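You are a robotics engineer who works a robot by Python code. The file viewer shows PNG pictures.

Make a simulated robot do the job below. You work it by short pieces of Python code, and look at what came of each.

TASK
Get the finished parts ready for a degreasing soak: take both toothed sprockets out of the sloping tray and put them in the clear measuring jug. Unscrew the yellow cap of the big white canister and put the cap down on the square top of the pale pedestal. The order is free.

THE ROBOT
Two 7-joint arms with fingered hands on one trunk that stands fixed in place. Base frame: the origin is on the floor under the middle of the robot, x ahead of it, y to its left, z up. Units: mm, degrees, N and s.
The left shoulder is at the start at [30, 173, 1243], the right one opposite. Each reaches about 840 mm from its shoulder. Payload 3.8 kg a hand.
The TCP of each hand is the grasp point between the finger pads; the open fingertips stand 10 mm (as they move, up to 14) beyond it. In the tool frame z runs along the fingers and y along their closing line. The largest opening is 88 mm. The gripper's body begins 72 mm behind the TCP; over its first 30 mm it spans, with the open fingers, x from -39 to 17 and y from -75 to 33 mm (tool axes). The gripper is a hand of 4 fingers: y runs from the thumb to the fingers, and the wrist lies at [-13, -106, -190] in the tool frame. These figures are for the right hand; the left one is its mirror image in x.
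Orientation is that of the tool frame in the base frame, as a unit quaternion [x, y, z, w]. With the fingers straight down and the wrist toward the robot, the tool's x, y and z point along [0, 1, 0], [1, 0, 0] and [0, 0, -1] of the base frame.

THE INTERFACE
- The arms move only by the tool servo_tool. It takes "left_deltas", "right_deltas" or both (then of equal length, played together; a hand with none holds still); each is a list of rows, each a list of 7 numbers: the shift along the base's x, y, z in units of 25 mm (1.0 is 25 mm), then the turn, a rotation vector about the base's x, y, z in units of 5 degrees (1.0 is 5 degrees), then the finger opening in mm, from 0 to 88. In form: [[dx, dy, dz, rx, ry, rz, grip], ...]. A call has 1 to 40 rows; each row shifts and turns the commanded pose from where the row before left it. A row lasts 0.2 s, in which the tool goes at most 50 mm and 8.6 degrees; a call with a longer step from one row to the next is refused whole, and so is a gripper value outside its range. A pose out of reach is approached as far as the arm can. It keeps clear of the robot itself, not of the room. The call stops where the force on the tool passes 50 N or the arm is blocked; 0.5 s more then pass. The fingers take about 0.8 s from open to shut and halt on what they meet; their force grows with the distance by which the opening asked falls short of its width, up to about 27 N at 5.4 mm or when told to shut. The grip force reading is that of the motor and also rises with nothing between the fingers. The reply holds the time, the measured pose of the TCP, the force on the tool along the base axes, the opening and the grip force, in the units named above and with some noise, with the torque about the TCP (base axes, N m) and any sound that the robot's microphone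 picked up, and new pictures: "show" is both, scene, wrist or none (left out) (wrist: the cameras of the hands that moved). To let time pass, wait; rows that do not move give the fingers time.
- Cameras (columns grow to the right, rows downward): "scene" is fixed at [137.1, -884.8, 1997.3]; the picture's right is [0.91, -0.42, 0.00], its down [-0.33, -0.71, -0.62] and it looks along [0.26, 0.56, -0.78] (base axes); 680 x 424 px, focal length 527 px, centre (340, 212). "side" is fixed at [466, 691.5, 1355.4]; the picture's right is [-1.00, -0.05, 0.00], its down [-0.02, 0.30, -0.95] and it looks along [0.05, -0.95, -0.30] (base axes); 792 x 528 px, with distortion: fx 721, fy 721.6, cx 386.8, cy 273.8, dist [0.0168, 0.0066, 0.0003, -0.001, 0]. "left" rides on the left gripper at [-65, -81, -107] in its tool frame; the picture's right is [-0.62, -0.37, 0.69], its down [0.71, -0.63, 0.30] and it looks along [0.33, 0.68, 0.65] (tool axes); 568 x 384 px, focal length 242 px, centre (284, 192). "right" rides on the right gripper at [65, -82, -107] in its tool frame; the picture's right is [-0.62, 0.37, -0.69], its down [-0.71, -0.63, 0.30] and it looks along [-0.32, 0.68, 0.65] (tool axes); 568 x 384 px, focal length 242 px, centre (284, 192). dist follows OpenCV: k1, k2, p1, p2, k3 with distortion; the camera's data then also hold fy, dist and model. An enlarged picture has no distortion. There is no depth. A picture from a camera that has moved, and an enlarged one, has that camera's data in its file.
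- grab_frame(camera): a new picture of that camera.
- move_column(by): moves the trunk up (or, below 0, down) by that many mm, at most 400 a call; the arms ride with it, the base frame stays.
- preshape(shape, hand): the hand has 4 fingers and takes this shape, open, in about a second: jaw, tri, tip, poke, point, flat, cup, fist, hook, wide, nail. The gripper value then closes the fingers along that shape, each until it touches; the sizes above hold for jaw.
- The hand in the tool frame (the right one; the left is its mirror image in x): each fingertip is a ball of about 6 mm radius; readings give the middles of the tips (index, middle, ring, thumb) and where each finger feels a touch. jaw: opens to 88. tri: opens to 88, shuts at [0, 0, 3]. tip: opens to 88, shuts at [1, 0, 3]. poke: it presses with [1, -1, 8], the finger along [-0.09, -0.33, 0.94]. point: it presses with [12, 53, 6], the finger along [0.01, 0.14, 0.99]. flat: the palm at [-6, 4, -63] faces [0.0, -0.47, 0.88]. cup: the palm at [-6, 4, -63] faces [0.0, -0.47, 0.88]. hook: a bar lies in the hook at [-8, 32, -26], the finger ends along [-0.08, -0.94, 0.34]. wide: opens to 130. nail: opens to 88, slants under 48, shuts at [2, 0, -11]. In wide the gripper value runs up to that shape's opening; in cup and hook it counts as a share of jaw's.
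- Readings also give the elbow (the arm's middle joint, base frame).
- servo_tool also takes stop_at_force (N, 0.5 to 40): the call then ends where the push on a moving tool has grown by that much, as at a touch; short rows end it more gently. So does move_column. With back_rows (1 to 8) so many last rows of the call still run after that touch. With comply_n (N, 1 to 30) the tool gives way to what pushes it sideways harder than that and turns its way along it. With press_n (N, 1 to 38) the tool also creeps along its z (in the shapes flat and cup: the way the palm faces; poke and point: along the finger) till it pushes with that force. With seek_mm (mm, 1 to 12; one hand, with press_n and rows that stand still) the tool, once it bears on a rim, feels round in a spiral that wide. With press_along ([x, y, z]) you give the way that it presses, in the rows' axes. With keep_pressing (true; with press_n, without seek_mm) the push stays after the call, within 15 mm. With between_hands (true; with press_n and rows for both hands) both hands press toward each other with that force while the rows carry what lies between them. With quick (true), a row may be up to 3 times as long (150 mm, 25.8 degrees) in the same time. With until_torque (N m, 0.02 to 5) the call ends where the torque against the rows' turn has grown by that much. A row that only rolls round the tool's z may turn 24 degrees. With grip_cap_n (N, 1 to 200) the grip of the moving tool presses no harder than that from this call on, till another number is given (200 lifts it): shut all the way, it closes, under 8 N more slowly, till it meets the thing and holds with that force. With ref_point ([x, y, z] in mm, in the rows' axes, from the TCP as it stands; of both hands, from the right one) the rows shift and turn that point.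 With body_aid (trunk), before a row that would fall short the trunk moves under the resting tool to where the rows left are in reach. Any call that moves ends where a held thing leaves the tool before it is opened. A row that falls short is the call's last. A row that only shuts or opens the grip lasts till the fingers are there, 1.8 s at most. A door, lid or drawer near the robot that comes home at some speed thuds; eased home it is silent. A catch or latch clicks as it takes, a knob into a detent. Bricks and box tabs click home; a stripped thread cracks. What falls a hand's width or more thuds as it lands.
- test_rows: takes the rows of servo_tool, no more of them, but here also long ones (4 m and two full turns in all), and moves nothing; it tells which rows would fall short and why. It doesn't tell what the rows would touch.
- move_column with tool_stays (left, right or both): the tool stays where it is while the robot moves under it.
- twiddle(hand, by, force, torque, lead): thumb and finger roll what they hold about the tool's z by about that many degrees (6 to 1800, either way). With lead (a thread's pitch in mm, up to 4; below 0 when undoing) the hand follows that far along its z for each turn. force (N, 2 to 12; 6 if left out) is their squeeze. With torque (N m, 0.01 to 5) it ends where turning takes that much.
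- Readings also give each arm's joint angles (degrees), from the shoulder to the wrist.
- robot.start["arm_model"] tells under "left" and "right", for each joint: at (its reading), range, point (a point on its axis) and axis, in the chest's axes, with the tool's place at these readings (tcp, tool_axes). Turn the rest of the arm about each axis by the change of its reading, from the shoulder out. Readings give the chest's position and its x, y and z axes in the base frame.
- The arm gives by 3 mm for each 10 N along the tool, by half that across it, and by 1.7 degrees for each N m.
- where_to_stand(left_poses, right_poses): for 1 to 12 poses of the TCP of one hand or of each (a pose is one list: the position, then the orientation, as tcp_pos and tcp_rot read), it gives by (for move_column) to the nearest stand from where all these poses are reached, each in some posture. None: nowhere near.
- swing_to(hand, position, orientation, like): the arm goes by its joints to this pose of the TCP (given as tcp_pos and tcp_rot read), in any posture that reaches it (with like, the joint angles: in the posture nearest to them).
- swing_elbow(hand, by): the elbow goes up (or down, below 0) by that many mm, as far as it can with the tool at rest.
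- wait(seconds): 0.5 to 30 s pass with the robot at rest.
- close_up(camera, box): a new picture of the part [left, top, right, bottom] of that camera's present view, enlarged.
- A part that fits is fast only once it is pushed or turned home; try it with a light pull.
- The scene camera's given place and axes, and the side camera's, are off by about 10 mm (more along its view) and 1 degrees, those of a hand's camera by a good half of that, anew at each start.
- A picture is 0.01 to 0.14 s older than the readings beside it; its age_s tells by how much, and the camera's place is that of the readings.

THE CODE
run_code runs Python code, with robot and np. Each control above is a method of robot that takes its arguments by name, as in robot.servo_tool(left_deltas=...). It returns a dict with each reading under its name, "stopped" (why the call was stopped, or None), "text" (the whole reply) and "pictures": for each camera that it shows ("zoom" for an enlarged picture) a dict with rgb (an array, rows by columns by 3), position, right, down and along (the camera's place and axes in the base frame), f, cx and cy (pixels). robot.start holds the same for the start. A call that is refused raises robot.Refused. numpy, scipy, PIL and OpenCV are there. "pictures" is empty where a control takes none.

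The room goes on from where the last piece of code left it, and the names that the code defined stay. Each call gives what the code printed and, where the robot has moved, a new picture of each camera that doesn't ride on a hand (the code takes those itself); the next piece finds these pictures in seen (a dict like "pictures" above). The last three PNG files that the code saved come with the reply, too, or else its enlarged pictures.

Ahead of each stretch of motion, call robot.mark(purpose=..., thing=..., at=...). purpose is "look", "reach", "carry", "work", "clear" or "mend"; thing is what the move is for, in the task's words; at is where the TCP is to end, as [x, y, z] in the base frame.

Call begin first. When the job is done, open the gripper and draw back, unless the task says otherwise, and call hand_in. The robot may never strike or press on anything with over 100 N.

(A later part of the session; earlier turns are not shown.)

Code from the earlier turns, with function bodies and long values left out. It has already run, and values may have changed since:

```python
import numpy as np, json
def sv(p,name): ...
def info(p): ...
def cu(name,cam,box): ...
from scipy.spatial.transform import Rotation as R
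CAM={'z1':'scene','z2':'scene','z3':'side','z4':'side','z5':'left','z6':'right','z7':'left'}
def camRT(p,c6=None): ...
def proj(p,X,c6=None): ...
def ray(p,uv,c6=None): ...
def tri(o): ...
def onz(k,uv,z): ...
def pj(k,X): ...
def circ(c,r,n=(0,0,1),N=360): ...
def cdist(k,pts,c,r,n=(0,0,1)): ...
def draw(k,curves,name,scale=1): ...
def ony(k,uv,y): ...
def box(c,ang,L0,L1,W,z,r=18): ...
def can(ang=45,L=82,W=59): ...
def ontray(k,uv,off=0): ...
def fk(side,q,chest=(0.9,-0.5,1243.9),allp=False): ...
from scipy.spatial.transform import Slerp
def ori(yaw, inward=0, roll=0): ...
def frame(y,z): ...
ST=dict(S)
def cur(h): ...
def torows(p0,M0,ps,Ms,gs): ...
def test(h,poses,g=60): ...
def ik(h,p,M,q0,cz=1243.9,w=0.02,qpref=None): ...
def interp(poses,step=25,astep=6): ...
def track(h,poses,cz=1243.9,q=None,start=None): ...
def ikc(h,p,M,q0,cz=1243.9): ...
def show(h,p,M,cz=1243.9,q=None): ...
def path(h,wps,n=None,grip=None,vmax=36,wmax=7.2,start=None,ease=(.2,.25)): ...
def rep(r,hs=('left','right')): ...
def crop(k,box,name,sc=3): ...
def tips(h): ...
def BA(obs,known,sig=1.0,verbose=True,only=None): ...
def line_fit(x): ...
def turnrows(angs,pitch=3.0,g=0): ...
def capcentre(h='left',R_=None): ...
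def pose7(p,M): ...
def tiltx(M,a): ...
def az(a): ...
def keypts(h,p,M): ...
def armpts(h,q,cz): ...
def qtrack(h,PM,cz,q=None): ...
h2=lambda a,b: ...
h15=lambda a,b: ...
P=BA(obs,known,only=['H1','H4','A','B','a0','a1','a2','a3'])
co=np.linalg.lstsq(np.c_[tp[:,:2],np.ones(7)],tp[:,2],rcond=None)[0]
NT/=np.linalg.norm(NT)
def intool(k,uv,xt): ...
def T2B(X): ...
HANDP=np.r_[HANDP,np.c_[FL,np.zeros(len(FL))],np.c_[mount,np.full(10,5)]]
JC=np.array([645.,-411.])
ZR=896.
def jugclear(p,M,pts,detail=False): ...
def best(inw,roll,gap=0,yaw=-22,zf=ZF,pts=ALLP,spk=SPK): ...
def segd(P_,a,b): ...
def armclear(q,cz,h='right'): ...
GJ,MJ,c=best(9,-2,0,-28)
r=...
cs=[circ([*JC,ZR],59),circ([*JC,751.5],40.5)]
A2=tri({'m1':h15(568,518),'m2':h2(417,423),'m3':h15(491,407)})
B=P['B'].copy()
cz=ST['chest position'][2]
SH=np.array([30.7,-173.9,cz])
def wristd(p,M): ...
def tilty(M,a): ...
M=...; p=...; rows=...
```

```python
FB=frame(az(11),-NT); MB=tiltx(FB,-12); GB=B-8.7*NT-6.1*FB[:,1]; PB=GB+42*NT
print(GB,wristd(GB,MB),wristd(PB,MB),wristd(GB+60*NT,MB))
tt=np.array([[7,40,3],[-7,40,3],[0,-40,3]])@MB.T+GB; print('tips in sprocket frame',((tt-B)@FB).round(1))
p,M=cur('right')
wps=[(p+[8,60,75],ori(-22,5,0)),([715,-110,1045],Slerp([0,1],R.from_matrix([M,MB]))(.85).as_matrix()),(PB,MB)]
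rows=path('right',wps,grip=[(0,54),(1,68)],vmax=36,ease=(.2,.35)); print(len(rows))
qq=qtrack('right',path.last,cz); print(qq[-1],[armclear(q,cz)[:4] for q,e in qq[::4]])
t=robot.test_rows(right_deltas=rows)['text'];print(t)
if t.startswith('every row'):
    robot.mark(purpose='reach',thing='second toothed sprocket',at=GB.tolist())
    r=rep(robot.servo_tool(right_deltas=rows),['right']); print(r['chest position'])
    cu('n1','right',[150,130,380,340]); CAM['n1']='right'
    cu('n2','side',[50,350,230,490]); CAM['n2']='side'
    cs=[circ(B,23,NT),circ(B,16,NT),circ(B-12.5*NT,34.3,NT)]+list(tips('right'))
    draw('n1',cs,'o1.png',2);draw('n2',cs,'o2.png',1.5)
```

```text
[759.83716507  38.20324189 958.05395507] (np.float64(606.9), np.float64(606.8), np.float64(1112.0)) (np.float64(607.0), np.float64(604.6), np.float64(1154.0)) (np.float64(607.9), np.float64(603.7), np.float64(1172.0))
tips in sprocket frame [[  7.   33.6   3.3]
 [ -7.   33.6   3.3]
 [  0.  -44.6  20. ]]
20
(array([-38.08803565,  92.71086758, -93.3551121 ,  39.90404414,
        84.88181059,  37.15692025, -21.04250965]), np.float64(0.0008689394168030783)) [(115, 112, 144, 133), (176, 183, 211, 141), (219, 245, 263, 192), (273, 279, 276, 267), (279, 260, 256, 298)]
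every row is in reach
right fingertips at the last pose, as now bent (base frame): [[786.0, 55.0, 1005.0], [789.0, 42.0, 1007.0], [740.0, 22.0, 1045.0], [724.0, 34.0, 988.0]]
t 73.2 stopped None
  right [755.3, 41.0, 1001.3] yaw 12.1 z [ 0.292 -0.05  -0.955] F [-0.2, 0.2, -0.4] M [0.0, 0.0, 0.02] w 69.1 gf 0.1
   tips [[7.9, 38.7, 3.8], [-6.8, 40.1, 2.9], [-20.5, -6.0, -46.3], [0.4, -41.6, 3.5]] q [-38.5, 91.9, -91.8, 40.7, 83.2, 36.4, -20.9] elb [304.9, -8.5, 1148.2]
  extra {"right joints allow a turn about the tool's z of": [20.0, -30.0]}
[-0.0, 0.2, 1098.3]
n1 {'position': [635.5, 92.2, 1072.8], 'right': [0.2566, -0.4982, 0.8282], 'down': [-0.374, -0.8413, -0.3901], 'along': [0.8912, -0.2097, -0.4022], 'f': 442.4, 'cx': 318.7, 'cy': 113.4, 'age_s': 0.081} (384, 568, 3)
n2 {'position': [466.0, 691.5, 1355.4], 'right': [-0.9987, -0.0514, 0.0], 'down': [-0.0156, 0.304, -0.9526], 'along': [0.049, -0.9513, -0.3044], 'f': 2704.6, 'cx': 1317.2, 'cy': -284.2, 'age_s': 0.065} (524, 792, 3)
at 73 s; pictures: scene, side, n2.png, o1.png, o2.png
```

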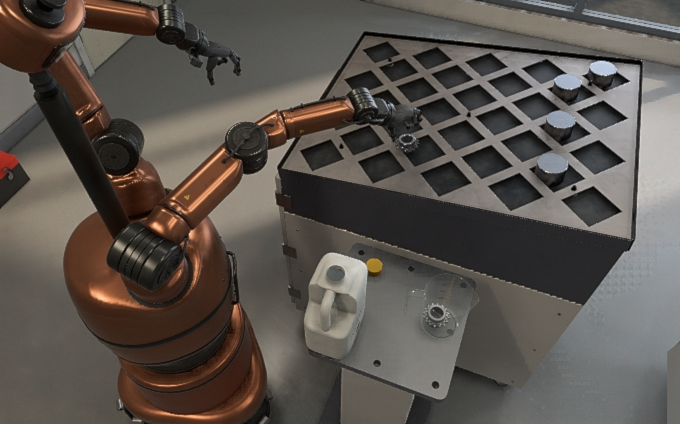

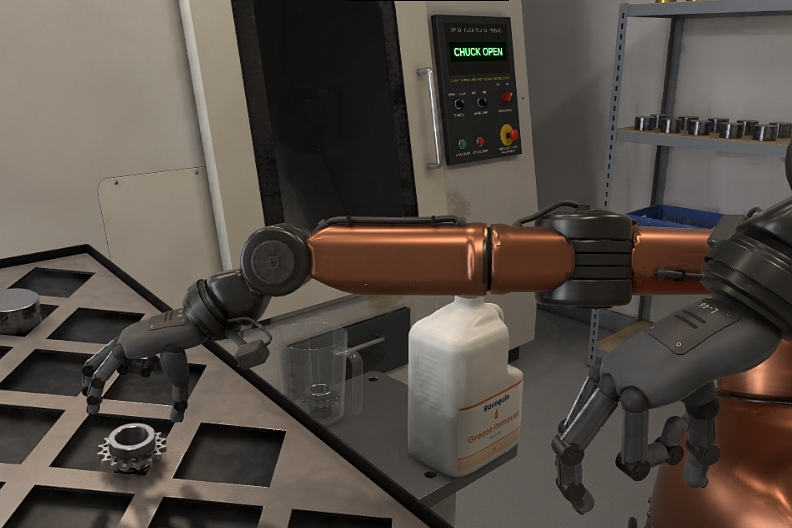

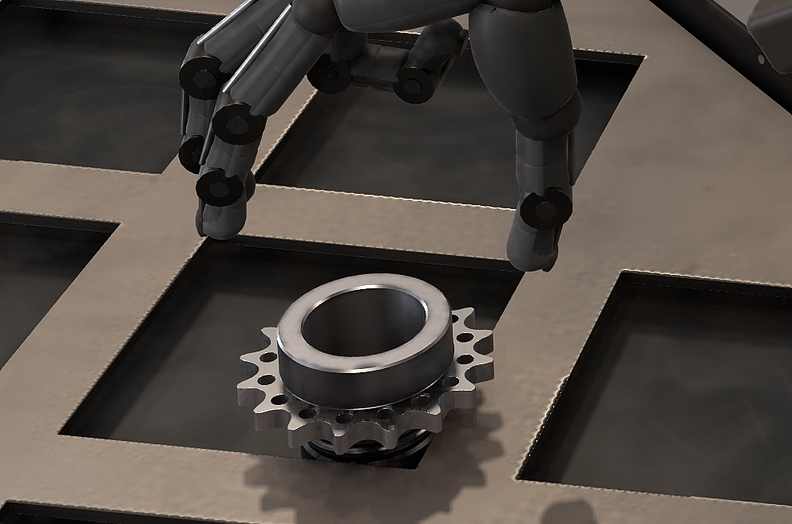

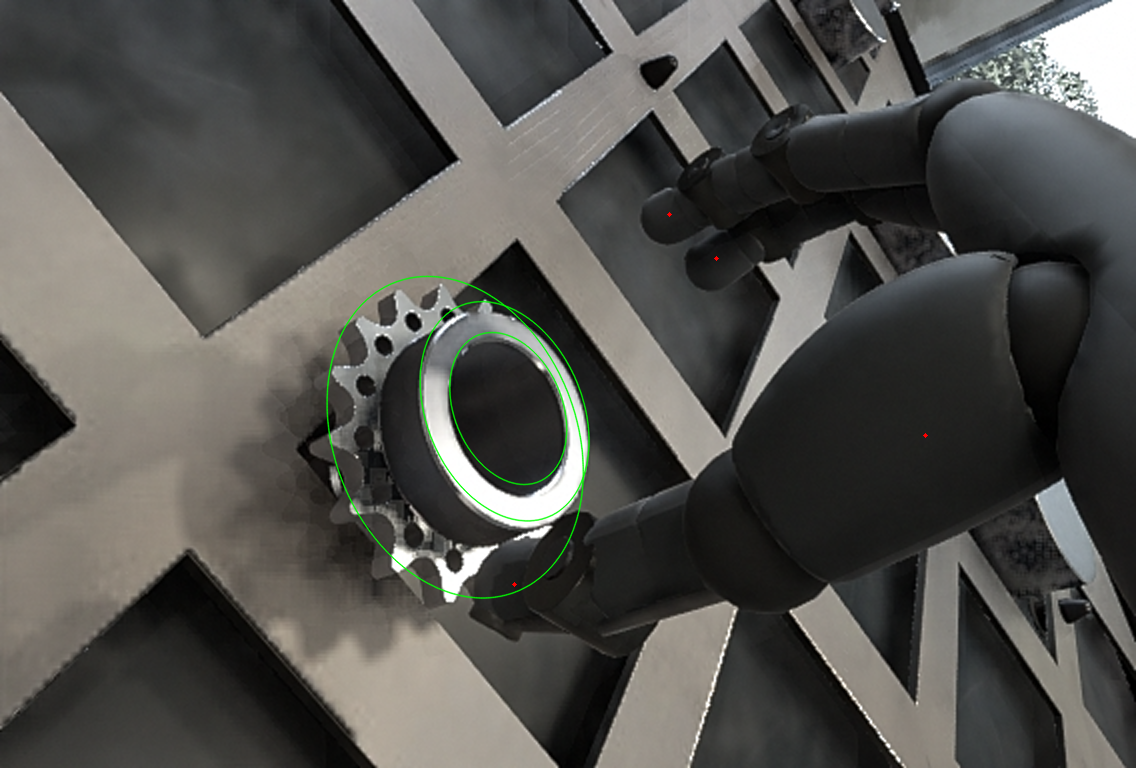

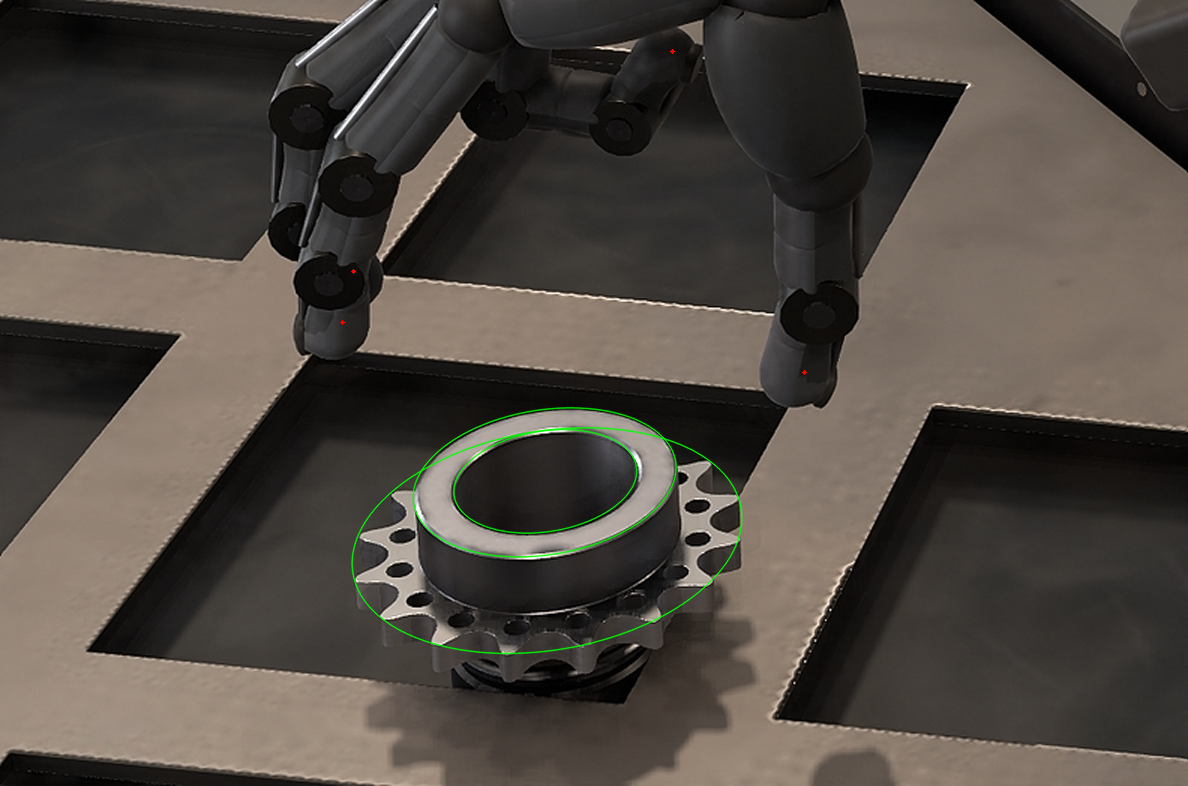

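```python
GB2=GB-1.0*FB[:,1]-0.3*NT
rows=path('right',[(GB2,MB)],n=10,grip=68,ease=(.1,.3))
r=rep(robot.servo_tool(right_deltas=rows,stop_at_force=3),['right'])
print('tips in sprocket frame',((tips('right')-B)@FB).round(1))
cu('n3','side',[66,385,216,495]); CAM['n3']='side'
cu('n4','right',[200,150,380,330]); CAM['n4']='right'
cu('n5','scene',[360,100,470,168]); CAM['n5']='scene'
```

```text
t 76.0 stopped None
  right [759.5, 37.4, 955.2] yaw 12.7 z [ 0.288 -0.053 -0.956] F [-0.2, 0.6, 0.8] M [0.01, -0.03, 0.01] w 69.1 gf 0.1
   tips [[7.9, 38.7, 3.8], [-6.8, 40.1, 2.9], [-20.5, -6.0, -46.3], [0.4, -41.6, 3.5]] q [-36.5, 95.8, -91.5, 40.0, 87.0, 33.3, -23.2] elb [306.1, -11.4, 1122.6]
  extra {"right joints allow a turn about the tool's z of": [20.0, -30.0]}
tips in sprocket frame [[  7.5  31.9   7.3]
 [ -7.2  33.    6.1]
 [-20.7 -22.3 -32.5]
 [ -0.  -46.7  23.7]]
n3 {'position': [466.0, 691.5, 1355.4], 'right': [-0.9987, -0.0514, 0.0], 'down': [-0.0156, 0.304, -0.9526], 'along': [0.049, -0.9513, -0.3044], 'f': 3440.7, 'cx': 1563.1, 'cy': -527.4, 'age_s': 0.095} (524, 792, 3)
n4 {'position': [639.4, 90.0, 1028.5], 'right': [0.2643, -0.4891, 0.8312], 'down': [-0.3667, -0.8481, -0.3825], 'along': [0.8921, -0.2038, -0.4034], 'f': 516.1, 'cx': 271.2, 'cy': 89.6, 'age_s': 0.078} (384, 568, 3)
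n5 {'position': [137.1, -884.8, 1997.3], 'right': [0.9096, -0.4154, 0.0], 'down': [-0.3257, -0.7132, -0.6207], 'along': [0.2578, 0.5647, -0.784], 'f': 3260.5, 'cx': -123.6, 'cy': 694.2, 'age_s': 0.079} (424, 680, 3)
at 76 s; pictures: scene, side, n3.png, n4.png, n5.png
```

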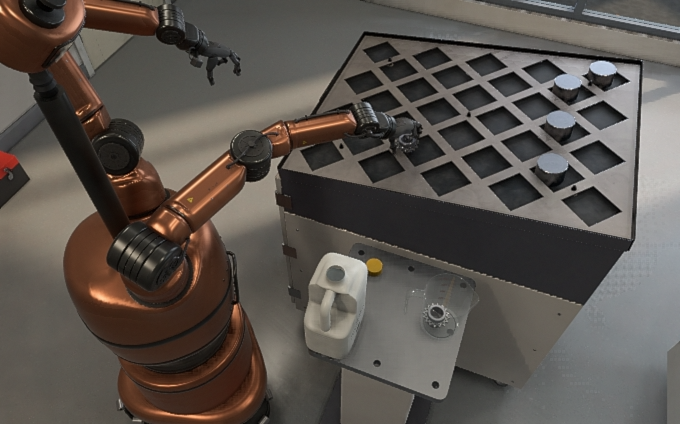

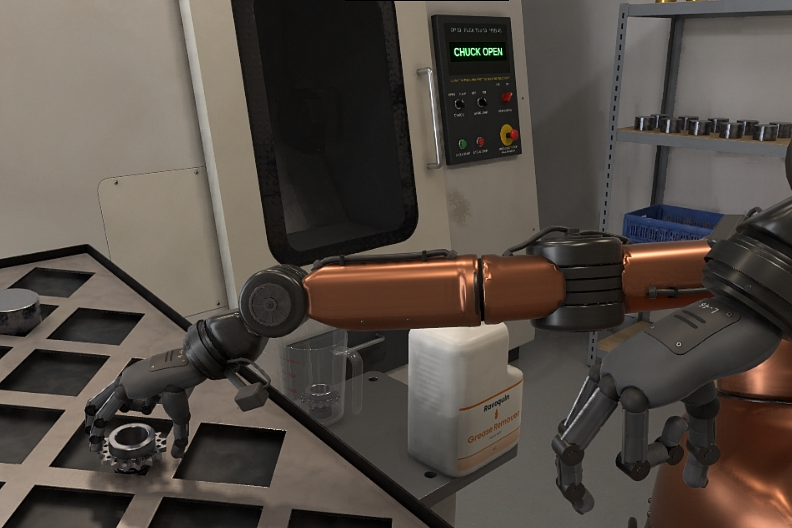

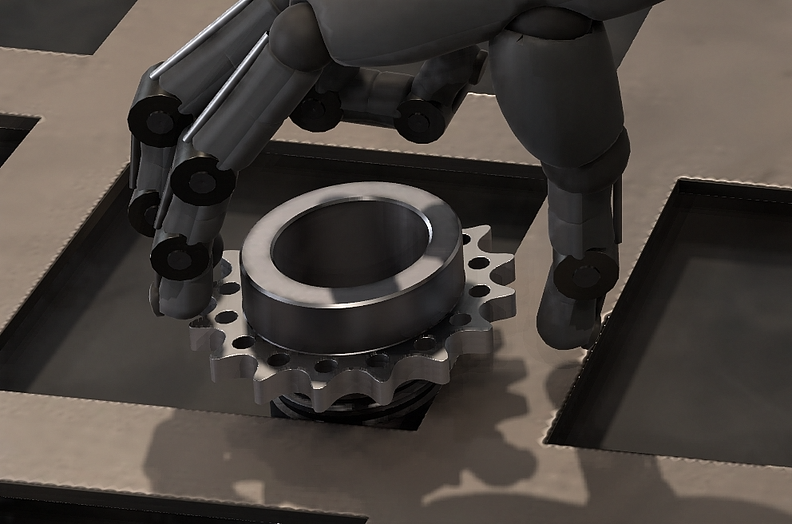

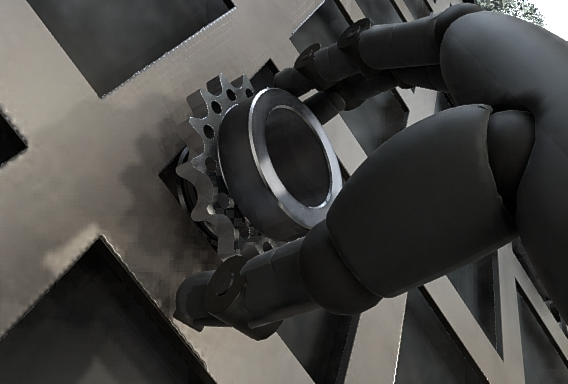

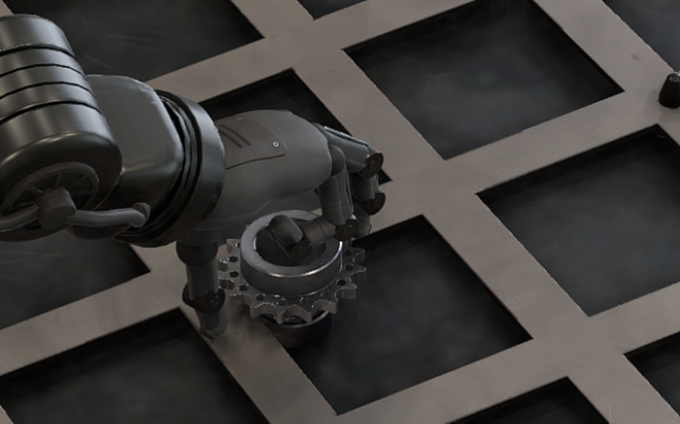

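```python
d=(2.0*NT+0.5*FB[:,1])/25
r=rep(robot.servo_tool(right_deltas=[[*d,0,0,0,63],[0]*6+[0]]),['right'])
p,M=cur('right'); print('touch in sprocket frame',[((np.array(t)@M.T+p-B)@FB).round(1).tolist() for t in r.get('right_touch',[]) if t is not None])
cu('n3','side',[66,385,216,495]); CAM['n3']='side'
cu('n4','right',[200,150,380,330]); CAM['n4']='right'
```

```text
t 77.8 stopped None
  right [758.7, 39.2, 957.4] yaw 12.8 z [ 0.287 -0.054 -0.956] F [-0.9, -0.3, -0.3] M [0.0, 0.1, -0.01] w 43.3 gf 27.1
   tips [[7.5, 30.5, 2.0], [-7.0, 30.3, 3.4], [-20.8, -6.5, -51.4], [0.0, -33.1, 2.5]] q [-36.4, 95.7, -91.8, 39.5, 86.5, 33.7, -22.6] elb [309.6, -11.7, 1126.7]
  extra {'right_touch': [[7.2, 26.8, 2.8], [-7.1, 27.8, 3.0], None, [-0.2, -28.9, 3.0]], "right joints allow a turn about the tool's z of": [20.0, -30.0]}
touch in sprocket frame [[8.5, 19.7, 6.4], [-5.8, 20.8, 6.3], [1.0, -34.7, 18.1]]
n3 {'position': [466.0, 691.5, 1355.4], 'right': [-0.9987, -0.0514, 0.0], 'down': [-0.0156, 0.304, -0.9526], 'along': [0.049, -0.9513, -0.3044], 'f': 3440.7, 'cx': 1563.1, 'cy': -527.4, 'age_s': 0.068} (524, 792, 3)
n4 {'position': [640.2, 90.4, 1031.6], 'right': [0.265, -0.4895, 0.8307], 'down': [-0.3695, -0.8474, -0.3814], 'along': [0.8907, -0.2059, -0.4054], 'f': 516.1, 'cx': 271.2, 'cy': 89.6, 'age_s': 0.084} (384, 568, 3)
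at 78 s; pictures: scene, side, n3.png, n4.png
```

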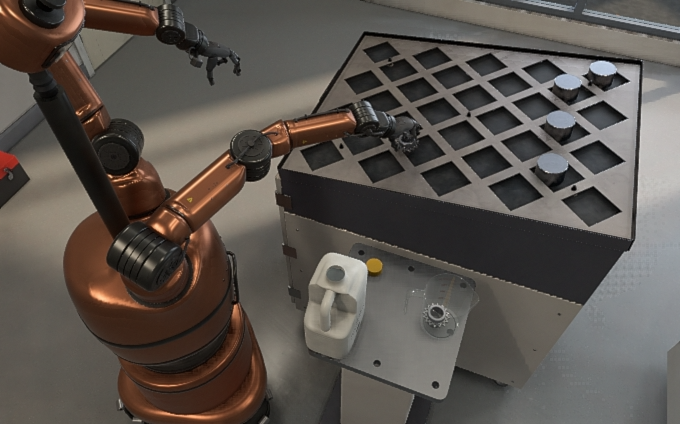

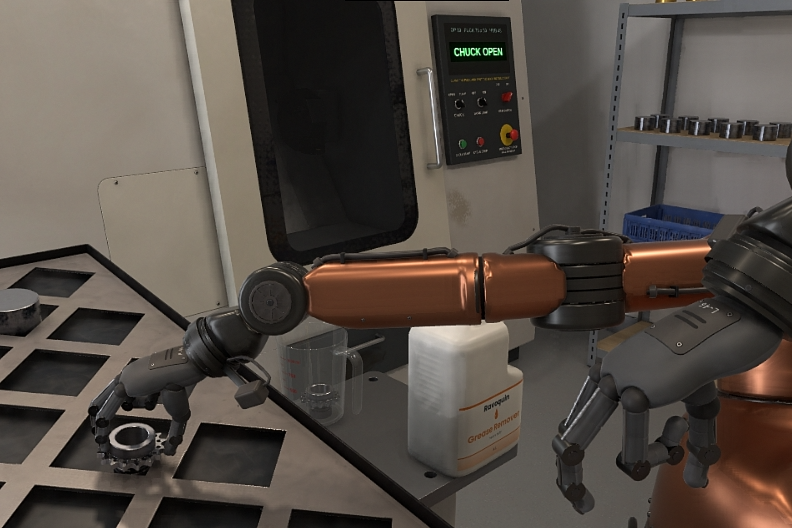

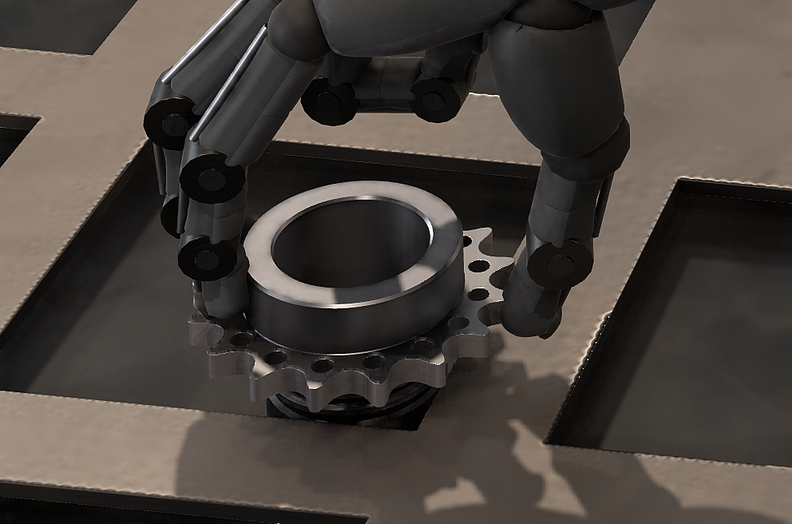

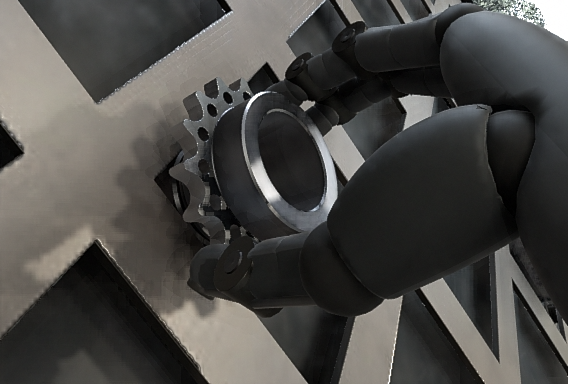

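```python
robot.mark(purpose='carry',thing='second toothed sprocket to the measuring jug',at=[636,-404,842])
p,M=cur('right')
rows=path('right',[(p+48*NT+[1,-2,0],M)],n=6,grip=0,ease=(.7,.2))
r=rep(robot.servo_tool(right_deltas=rows),['right'])
p,M=cur('right')
cu('n3','side',[60,335,220,475]); CAM['n3']='side'
cu('n4','right',[180,130,400,340]); CAM['n4']='right'
cu('n5','scene',[360,90,470,158]); CAM['n5']='scene'
def sprk(c,n):
    n=np.array(n,float);n/=np.linalg.norm(n); return [circ(c,23,n),circ(c,16,n),circ(c+12.5*n,34.3,n),circ(c+46*n,19,n)]
cB=np.array([-0.5,6.5+0,-7.3]); nB=MB.T@(-NT); print(nB,(B-GB)@MB)
cs=[T2B(c) for c in sprk(cB,nB)]
draw('n3',cs,'o1.png',1.5);draw('n4',cs,'o2.png',2);draw('n5',cs,'o3.png',1.5)
```

```text
t 79.5 stopped None
  right [757.5, 41.4, 1005.2] yaw 12.8 z [ 0.288 -0.056 -0.956] F [-0.1, 0.3, -3.1] M [0.01, 0.01, -0.03] w 43.1 gf 26.7
   tips [[8.4, 29.6, 4.0], [-7.0, 30.3, 3.4], [-20.7, -4.4, -55.1], [0.0, -33.1, 2.5]] q [-37.7, 91.7, -92.9, 38.7, 82.7, 37.6, -19.8] elb [309.0, -10.2, 1148.1]
  extra {'right_touch': [[7.3, 27.1, 3.2], [-6.7, 26.2, 2.6], None, [1.2, -28.8, 2.9]], "right joints allow a turn about the tool's z of": [20.0, -20.0]}
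n3 {'position': [466.0, 691.5, 1355.4], 'right': [-0.9987, -0.0514, 0.0], 'down': [-0.0156, 0.304, -0.9526], 'along': [0.049, -0.9513, -0.3044], 'f': 2704.6, 'cx': 1317.5, 'cy': -228.3, 'age_s': 0.074} (524, 792, 3)
n4 {'position': [636.7, 93.2, 1077.1], 'right': [0.2648, -0.4898, 0.8307], 'down': [-0.3687, -0.8474, -0.382], 'along': [0.891, -0.2051, -0.405], 'f': 442.4, 'cx': 273.0, 'cy': 113.4, 'age_s': 0.091} (384, 568, 3)
n5 {'position': [137.1, -884.8, 1997.3], 'right': [0.9096, -0.4154, 0.0], 'down': [-0.3257, -0.7132, -0.6207], 'along': [0.2578, 0.5647, -0.784], 'f': 3260.5, 'cx': -123.6, 'cy': 756.0, 'age_s': 0.092} (424, 680, 3)
[ 3.55624504e-19 -2.07911691e-01  9.78147601e-01] [-1.10707166e-15  7.77553207e+00 -7.24162281e+00]
at 79 s; pictures: scene, side, o1.png, o2.png, o3.png
```

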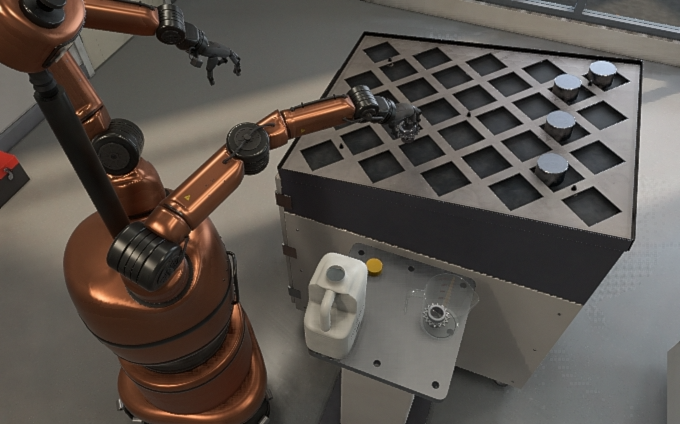

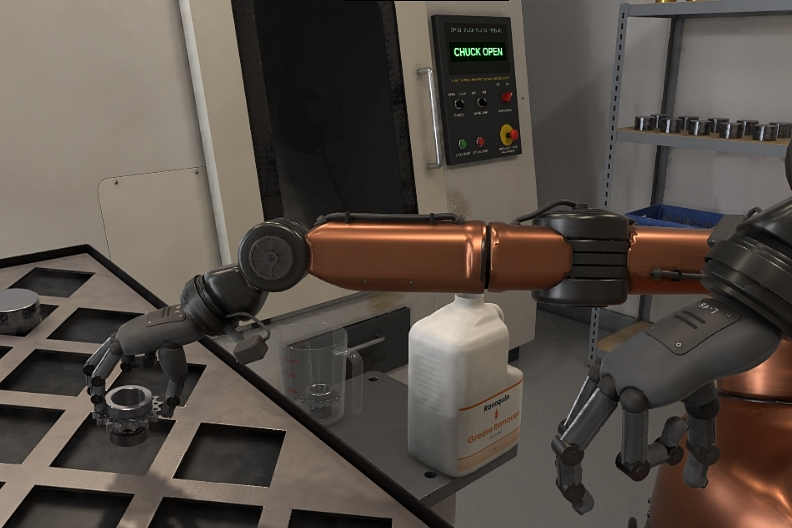

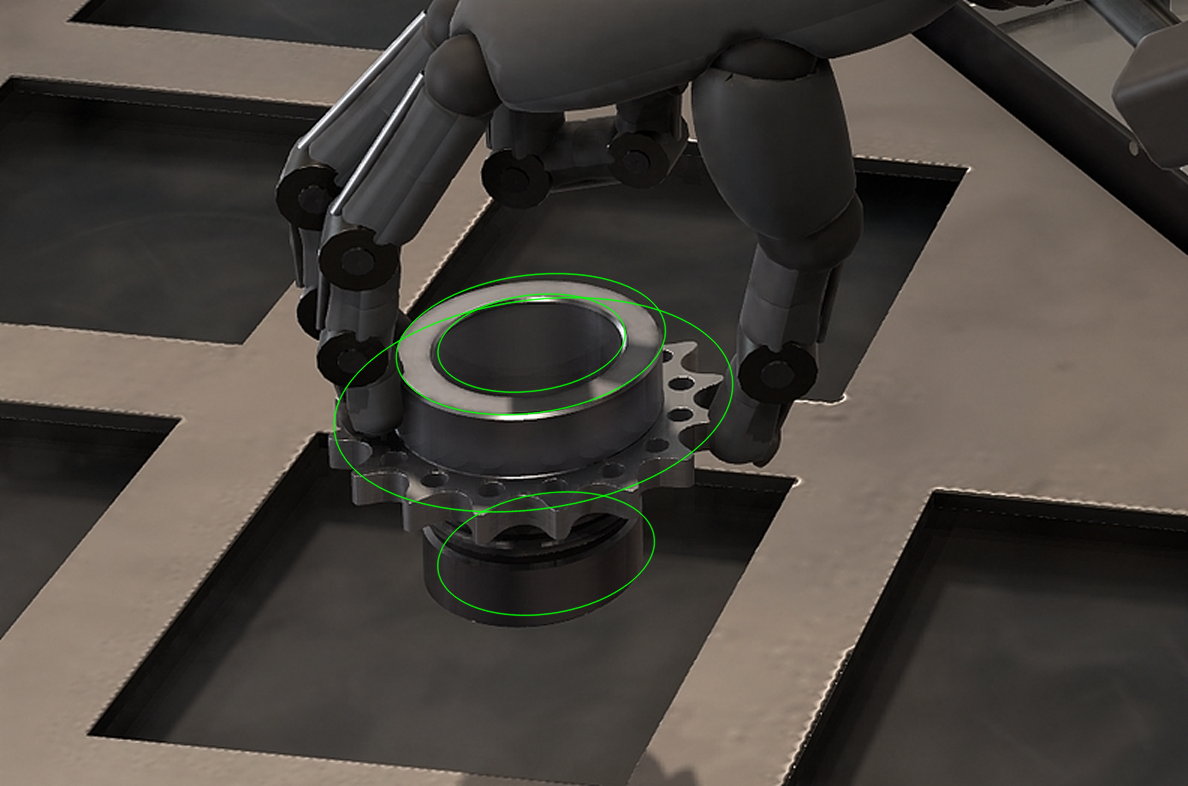

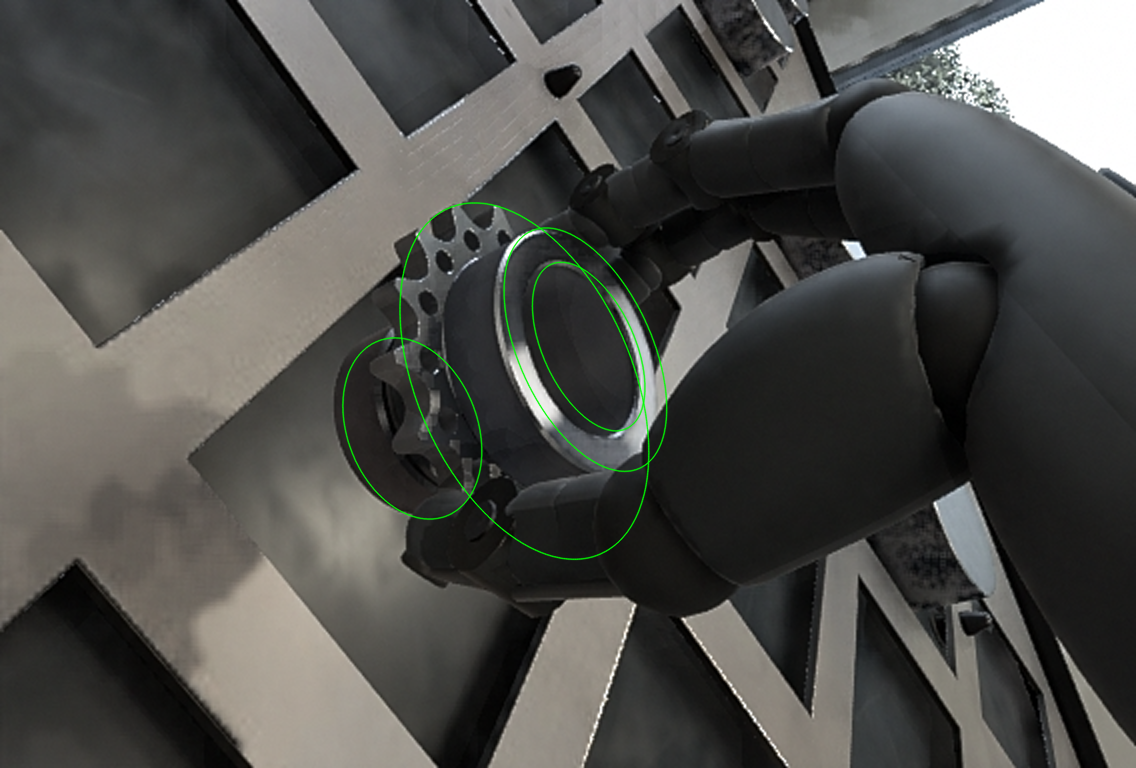

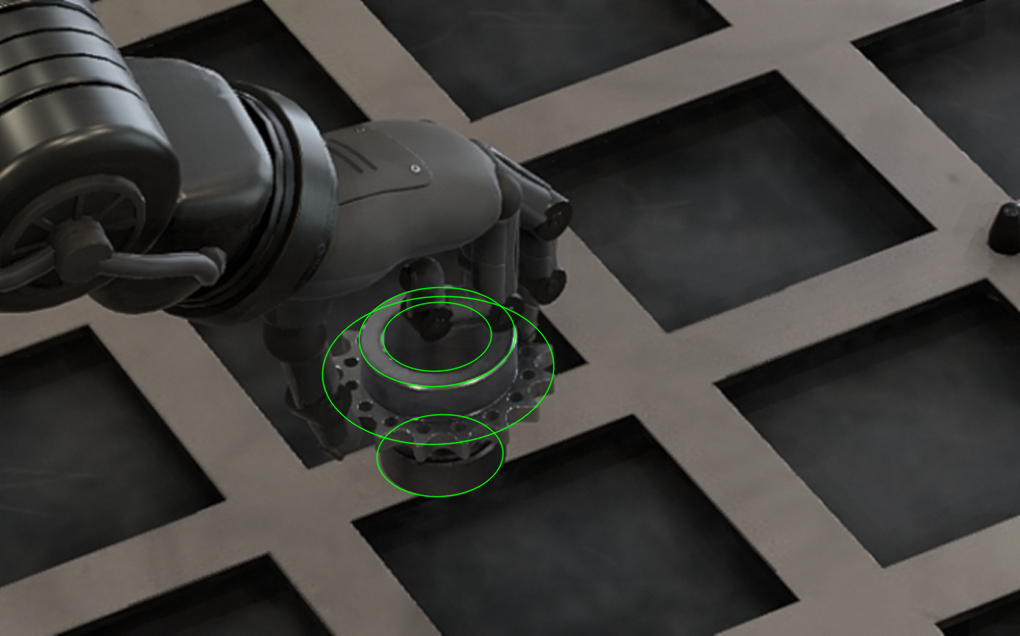

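```python
for n,uv,xt in [('mid pip back',h15(276,196),-8),('idx pip back',h15(319,262),7),('thumb back',h15(863,222),0),('thumb ip back',h15(818,375),0)]: print(n,intool('n3',uv,xt).round(1))
cB=np.array([0,6.8,-6.3]); nB=np.array([0,-np.sin(np.radians(10)),np.cos(np.radians(10))])
SPB=np.r_[circ(cB+12.5*nB,34.5,nB+[1e-6,0,0],N=33),circ(cB+18.5*nB,34.5,nB,N=33),circ(cB+46.5*nB,19,nB,N=33)]
HB=HANDP.copy(); HB[0,1]=48;HB[1,1]=43;HB[2,1]=38;HB[3,1]=38;HB[16,1]=-37;HB[17,1]=-37
HO=HB.copy(); HO[0,1]=50;HO[1,1]=46;HO[3,1]=40;HO[16,1]=-39;HO[17,1]=-41; HO=np.r_[HO,[[0,-39,3,7.5]]]
PB_=np.r_[HB,np.c_[SPB,np.zeros(len(SPB))]]
for yaw in [-28]:
  for inw in [-8,-5,-2,0,3]:
    M_=ori(yaw,inw,0); bot=M_@(cB+46.5*nB); z=A2[2]-(SPB@M_.T)[:,2].min()
    o=[]
    for off in [0,3,6,9,12]:
        dirv=np.r_[(JC-A2[:2])/np.linalg.norm(JC-A2[:2]),0]
        pp=np.r_[A2[:2]-bot[:2],z]+off*dirv
        c1=jugclear(pp,M_,PB_,True); c2=jugclear(pp,M_,HO,True); o.append((off,round(c1[0],1),round(c2[0],1),c2[1][:3].tolist()))
    print(inw,round(z,1),o)
```

```text
mid pip back [ -8.   54.5 -24. ]
idx pip back [  7.   43.7 -21.8]
thumb back [  0.  -45.9 -44. ]
thumb ip back [  0.  -44.  -10.2]
-8 843.0 [(0, np.float64(-13.8), np.float64(-15.8), [0.0, -39.0, -43.0]), (3, np.float64(-10.9), np.float64(-12.9), [0.0, -39.0, -43.0]), (6, np.float64(-7.9), np.float64(-9.9), [0.0, -39.0, -43.0]), (9, np.float64(-7.5), np.float64(-9.5), [0.0, -39.0, -43.0]), (12, np.float64(-4.5), np.float64(-6.5), [0.0, -39.0, -43.0])]
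-5 844.1 [(0, np.float64(-9.5), np.float64(-12.0), [0.0, -41.0, -12.0]), (3, np.float64(-9.2), np.float64(-9.0), [0.0, -41.0, -12.0]), (6, np.float64(-6.2), np.float64(-8.6), [0.0, -41.0, -12.0]), (9, np.float64(-3.2), np.float64(-5.7), [0.0, -41.0, -12.0]), (12, np.float64(-0.2), np.float64(-2.7), [0.0, -41.0, -12.0])]
-2 845.2 [(0, np.float64(-7.8), np.float64(-9.7), [0.0, -39.0, -43.0]), (3, np.float64(-4.8), np.float64(-8.8), [0.0, -41.0, -12.0]), (6, np.float64(-1.9), np.float64(-5.9), [0.0, -41.0, -12.0]), (9, np.float64(1.1), np.float64(-2.9), [0.0, -41.0, -12.0]), (12, np.float64(3.9), np.float64(0.1), [0.0, -41.0, -12.0])]
0 845.8 [(0, np.float64(-5.9), np.float64(-8.5), [0.0, -39.0, 3.0]), (3, np.float64(-2.9), np.float64(-6.9), [0.0, -41.0, -12.0]), (6, np.float64(0.0), np.float64(-4.0), [0.0, -41.0, -12.0]), (9, np.float64(3.0), np.float64(-1.0), [0.0, -41.0, -12.0]), (12, np.float64(1.5), np.float64(-0.5), [-8.0, 50.0, -29.0])]
3 846.7 [(0, np.float64(-3.0), np.float64(-7.0), [0.0, -41.0, -12.0]), (3, np.float64(-0.0), np.float64(-4.0), [0.0, -41.0, -12.0]), (6, np.float64(3.0), np.float64(-1.0), [0.0, -41.0, -12.0]), (9, np.float64(0.9), np.float64(-1.1), [-8.0, 50.0, -29.0]), (12, np.float64(-2.1), np.float64(-4.1), [-8.0, 50.0, -29.0])]
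at 79 s; pictures: none, as the robot has not moved
```

```python
HO=HB.copy(); HO[0,1]=49.5;HO[1,1]=45;HO[3,1]=39.5;HO[16,1]=-38;HO[17,1]=-38.5; HO=np.r_[HO,[[0,-35.5,3,7.5]]]
for inw in [-1,1,3]:
    pp,M_,c=best(inw,0,0,-32,zf=A2[2],pts=np.r_[HO,np.c_[SPB,np.zeros(len(SPB))]],spk=SPB); bot=pp+M_@(cB+46.5*nB)
    print(inw,pp.round(1),c,'held',round(jugclear(pp,M_,PB_),1),'foot offset',(bot-A2).round(1))
GJ2,MJ2,c=best(1,0,0,-32,zf=A2[2],pts=np.r_[HO,np.c_[SPB,np.zeros(len(SPB))]],spk=SPB)
p,M=cur('right'); sl=Slerp([0,1],R.from_matrix([M,MJ2]))
wps=[([735,-60,1048],sl(.2).as_matrix()),([655,-320,1022],sl(.85).as_matrix()),(GJ2*[1,1,0]+[0,0,958],MJ2)]
rows=path('right',wps,grip=0,vmax=34,ease=(.25,.35)); print(len(rows))
qq=qtrack('right',path.last,cz); print([armclear(q,cz)[:4] for q,e in qq[::4]])
bt=np.array([(SPB@M_.T+p_)[:,2].min()-(co[0]*p_[0]+co[1]*p_[1]+co[2]) for p_,M_ in zip(*path.last)]); print('over tray plane',bt.round(0),(path.last[0][:,0]+path.last[0][:,1]).round(0))
t=robot.test_rows(right_deltas=rows)['text'];print(t)
if t.startswith('every row'):
    robot.mark(purpose='carry',thing='second toothed sprocket to the measuring jug',at=GJ2.tolist())
    r=rep(robot.servo_tool(right_deltas=rows),['right']); print(r['chest position'])
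    cu('m1','side',[250,260,400,440]); CAM['m1']='side'
    cu('m2','right',[100,100,400,360]); CAM['m2']='right'
    cu('m3','scene',[385,235,505,350]); CAM['m3']='scene'
    p,M=cur('right')
    cs=[circ([*JC,ZR],59),circ(A2,23)]+[T2B(circ(cB,23,nB)),T2B(circ(cB+46.5*nB,19,nB))]
    draw('m1',cs,'o1.png',1.5);draw('m2',cs,'o2.png',2);draw('m3',cs,'o3.png',1.5)
```

```text
-1 [ 643.5 -405.4  845.5] (np.float64(2.4953813623605736), array([ -8.,  50., -29.,   8.])) held 4.0 foot offset [11.  -3.4  3. ]
1 [ 642.8 -405.   846.1] (np.float64(2.229800911200492), array([ -8.,  50., -29.,   8.])) held 3.7 foot offset [ 9.1 -2.3  3.6]
3 [ 642.1 -404.5  846.7] (np.float64(2.0122208184296806), array([ -8.,  50., -29.,   8.])) held 3.5 foot offset [ 7.3 -1.1  4.3]
21
[(276, 248, 246, 310), (286, 274, 268, 296), (247, 265, 271, 231), (193, 220, 248, 156), (147, 160, 199, 135), (124, 132, 174, 134)]
over tray plane [ 33.  38.  45.  55.  65.  68.  65.  62.  58.  53.  47.  40.  32.  24.
  12.  -3. -19. -32. -42. -47. -49.] [796. 785. 768. 744. 712. 674. 634. 591. 547. 502. 458. 416. 376. 340.
 310. 287. 269. 255. 245. 240. 238.]
every row is in reach
right fingertips at the last pose, as now bent (base frame): [[671.0, -414.0, 954.0], [663.0, -427.0, 955.0], [628.0, -422.0, 1013.0], [613.0, -388.0, 956.0]]
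t 84.0 stopped None
  right [642.5, -406.3, 959.6] yaw -31.7 z [-0.011  0.012 -1.   ] F [-0.4, -0.2, -2.0] M [0.03, 0.01, 0.05] w 42.1 gf 27.0
   tips [[7.8, 28.7, 2.2], [-7.9, 29.5, 3.2], [-20.7, -4.4, -55.1], [0.0, -33.1, 2.5]] q [-16.3, 77.6, -93.0, 68.4, 84.5, 48.3, -28.9] elb [343.4, -145.3, 1181.5]
  extra {'right_touch': [[5.9, 27.2, 2.7], [-7.1, 27.4, 2.9], None, [2.2, -28.5, 3.2]], "right joints allow a turn about the tool's z of": [60.0, -70.0]}
[0.3, 0.4, 1096.1]
m1 {'position': [466.0, 691.5, 1355.4], 'right': [-0.9987, -0.0514, 0.0], 'down': [-0.0156, 0.304, -0.9526], 'along': [0.049, -0.9513, -0.3044], 'f': 2101.0, 'cx': 575.7, 'cy': 40.1, 'age_s': 0.091} (524, 792, 3)
m2 {'position': [607.6, -310.2, 1067.6], 'right': [-0.0048, -0.7303, 0.6831], 'down': [-0.9139, -0.2741, -0.2995], 'along': [0.406, -0.6257, -0.6661], 'f': 357.3, 'cx': 334.2, 'cy': 135.9, 'age_s': 0.074} (384, 568, 3)
m3 {'position': [137.1, -884.8, 1997.3], 'right': [0.9096, -0.4154, 0.0], 'down': [-0.3257, -0.7132, -0.6207], 'along': [0.2578, 0.5647, -0.784], 'f': 1944.6, 'cx': -47.1, 'cy': -84.8, 'age_s': 0.075} (424, 680, 3)
at 84 s; pictures: scene, side, o1.png, o2.png, o3.png
```

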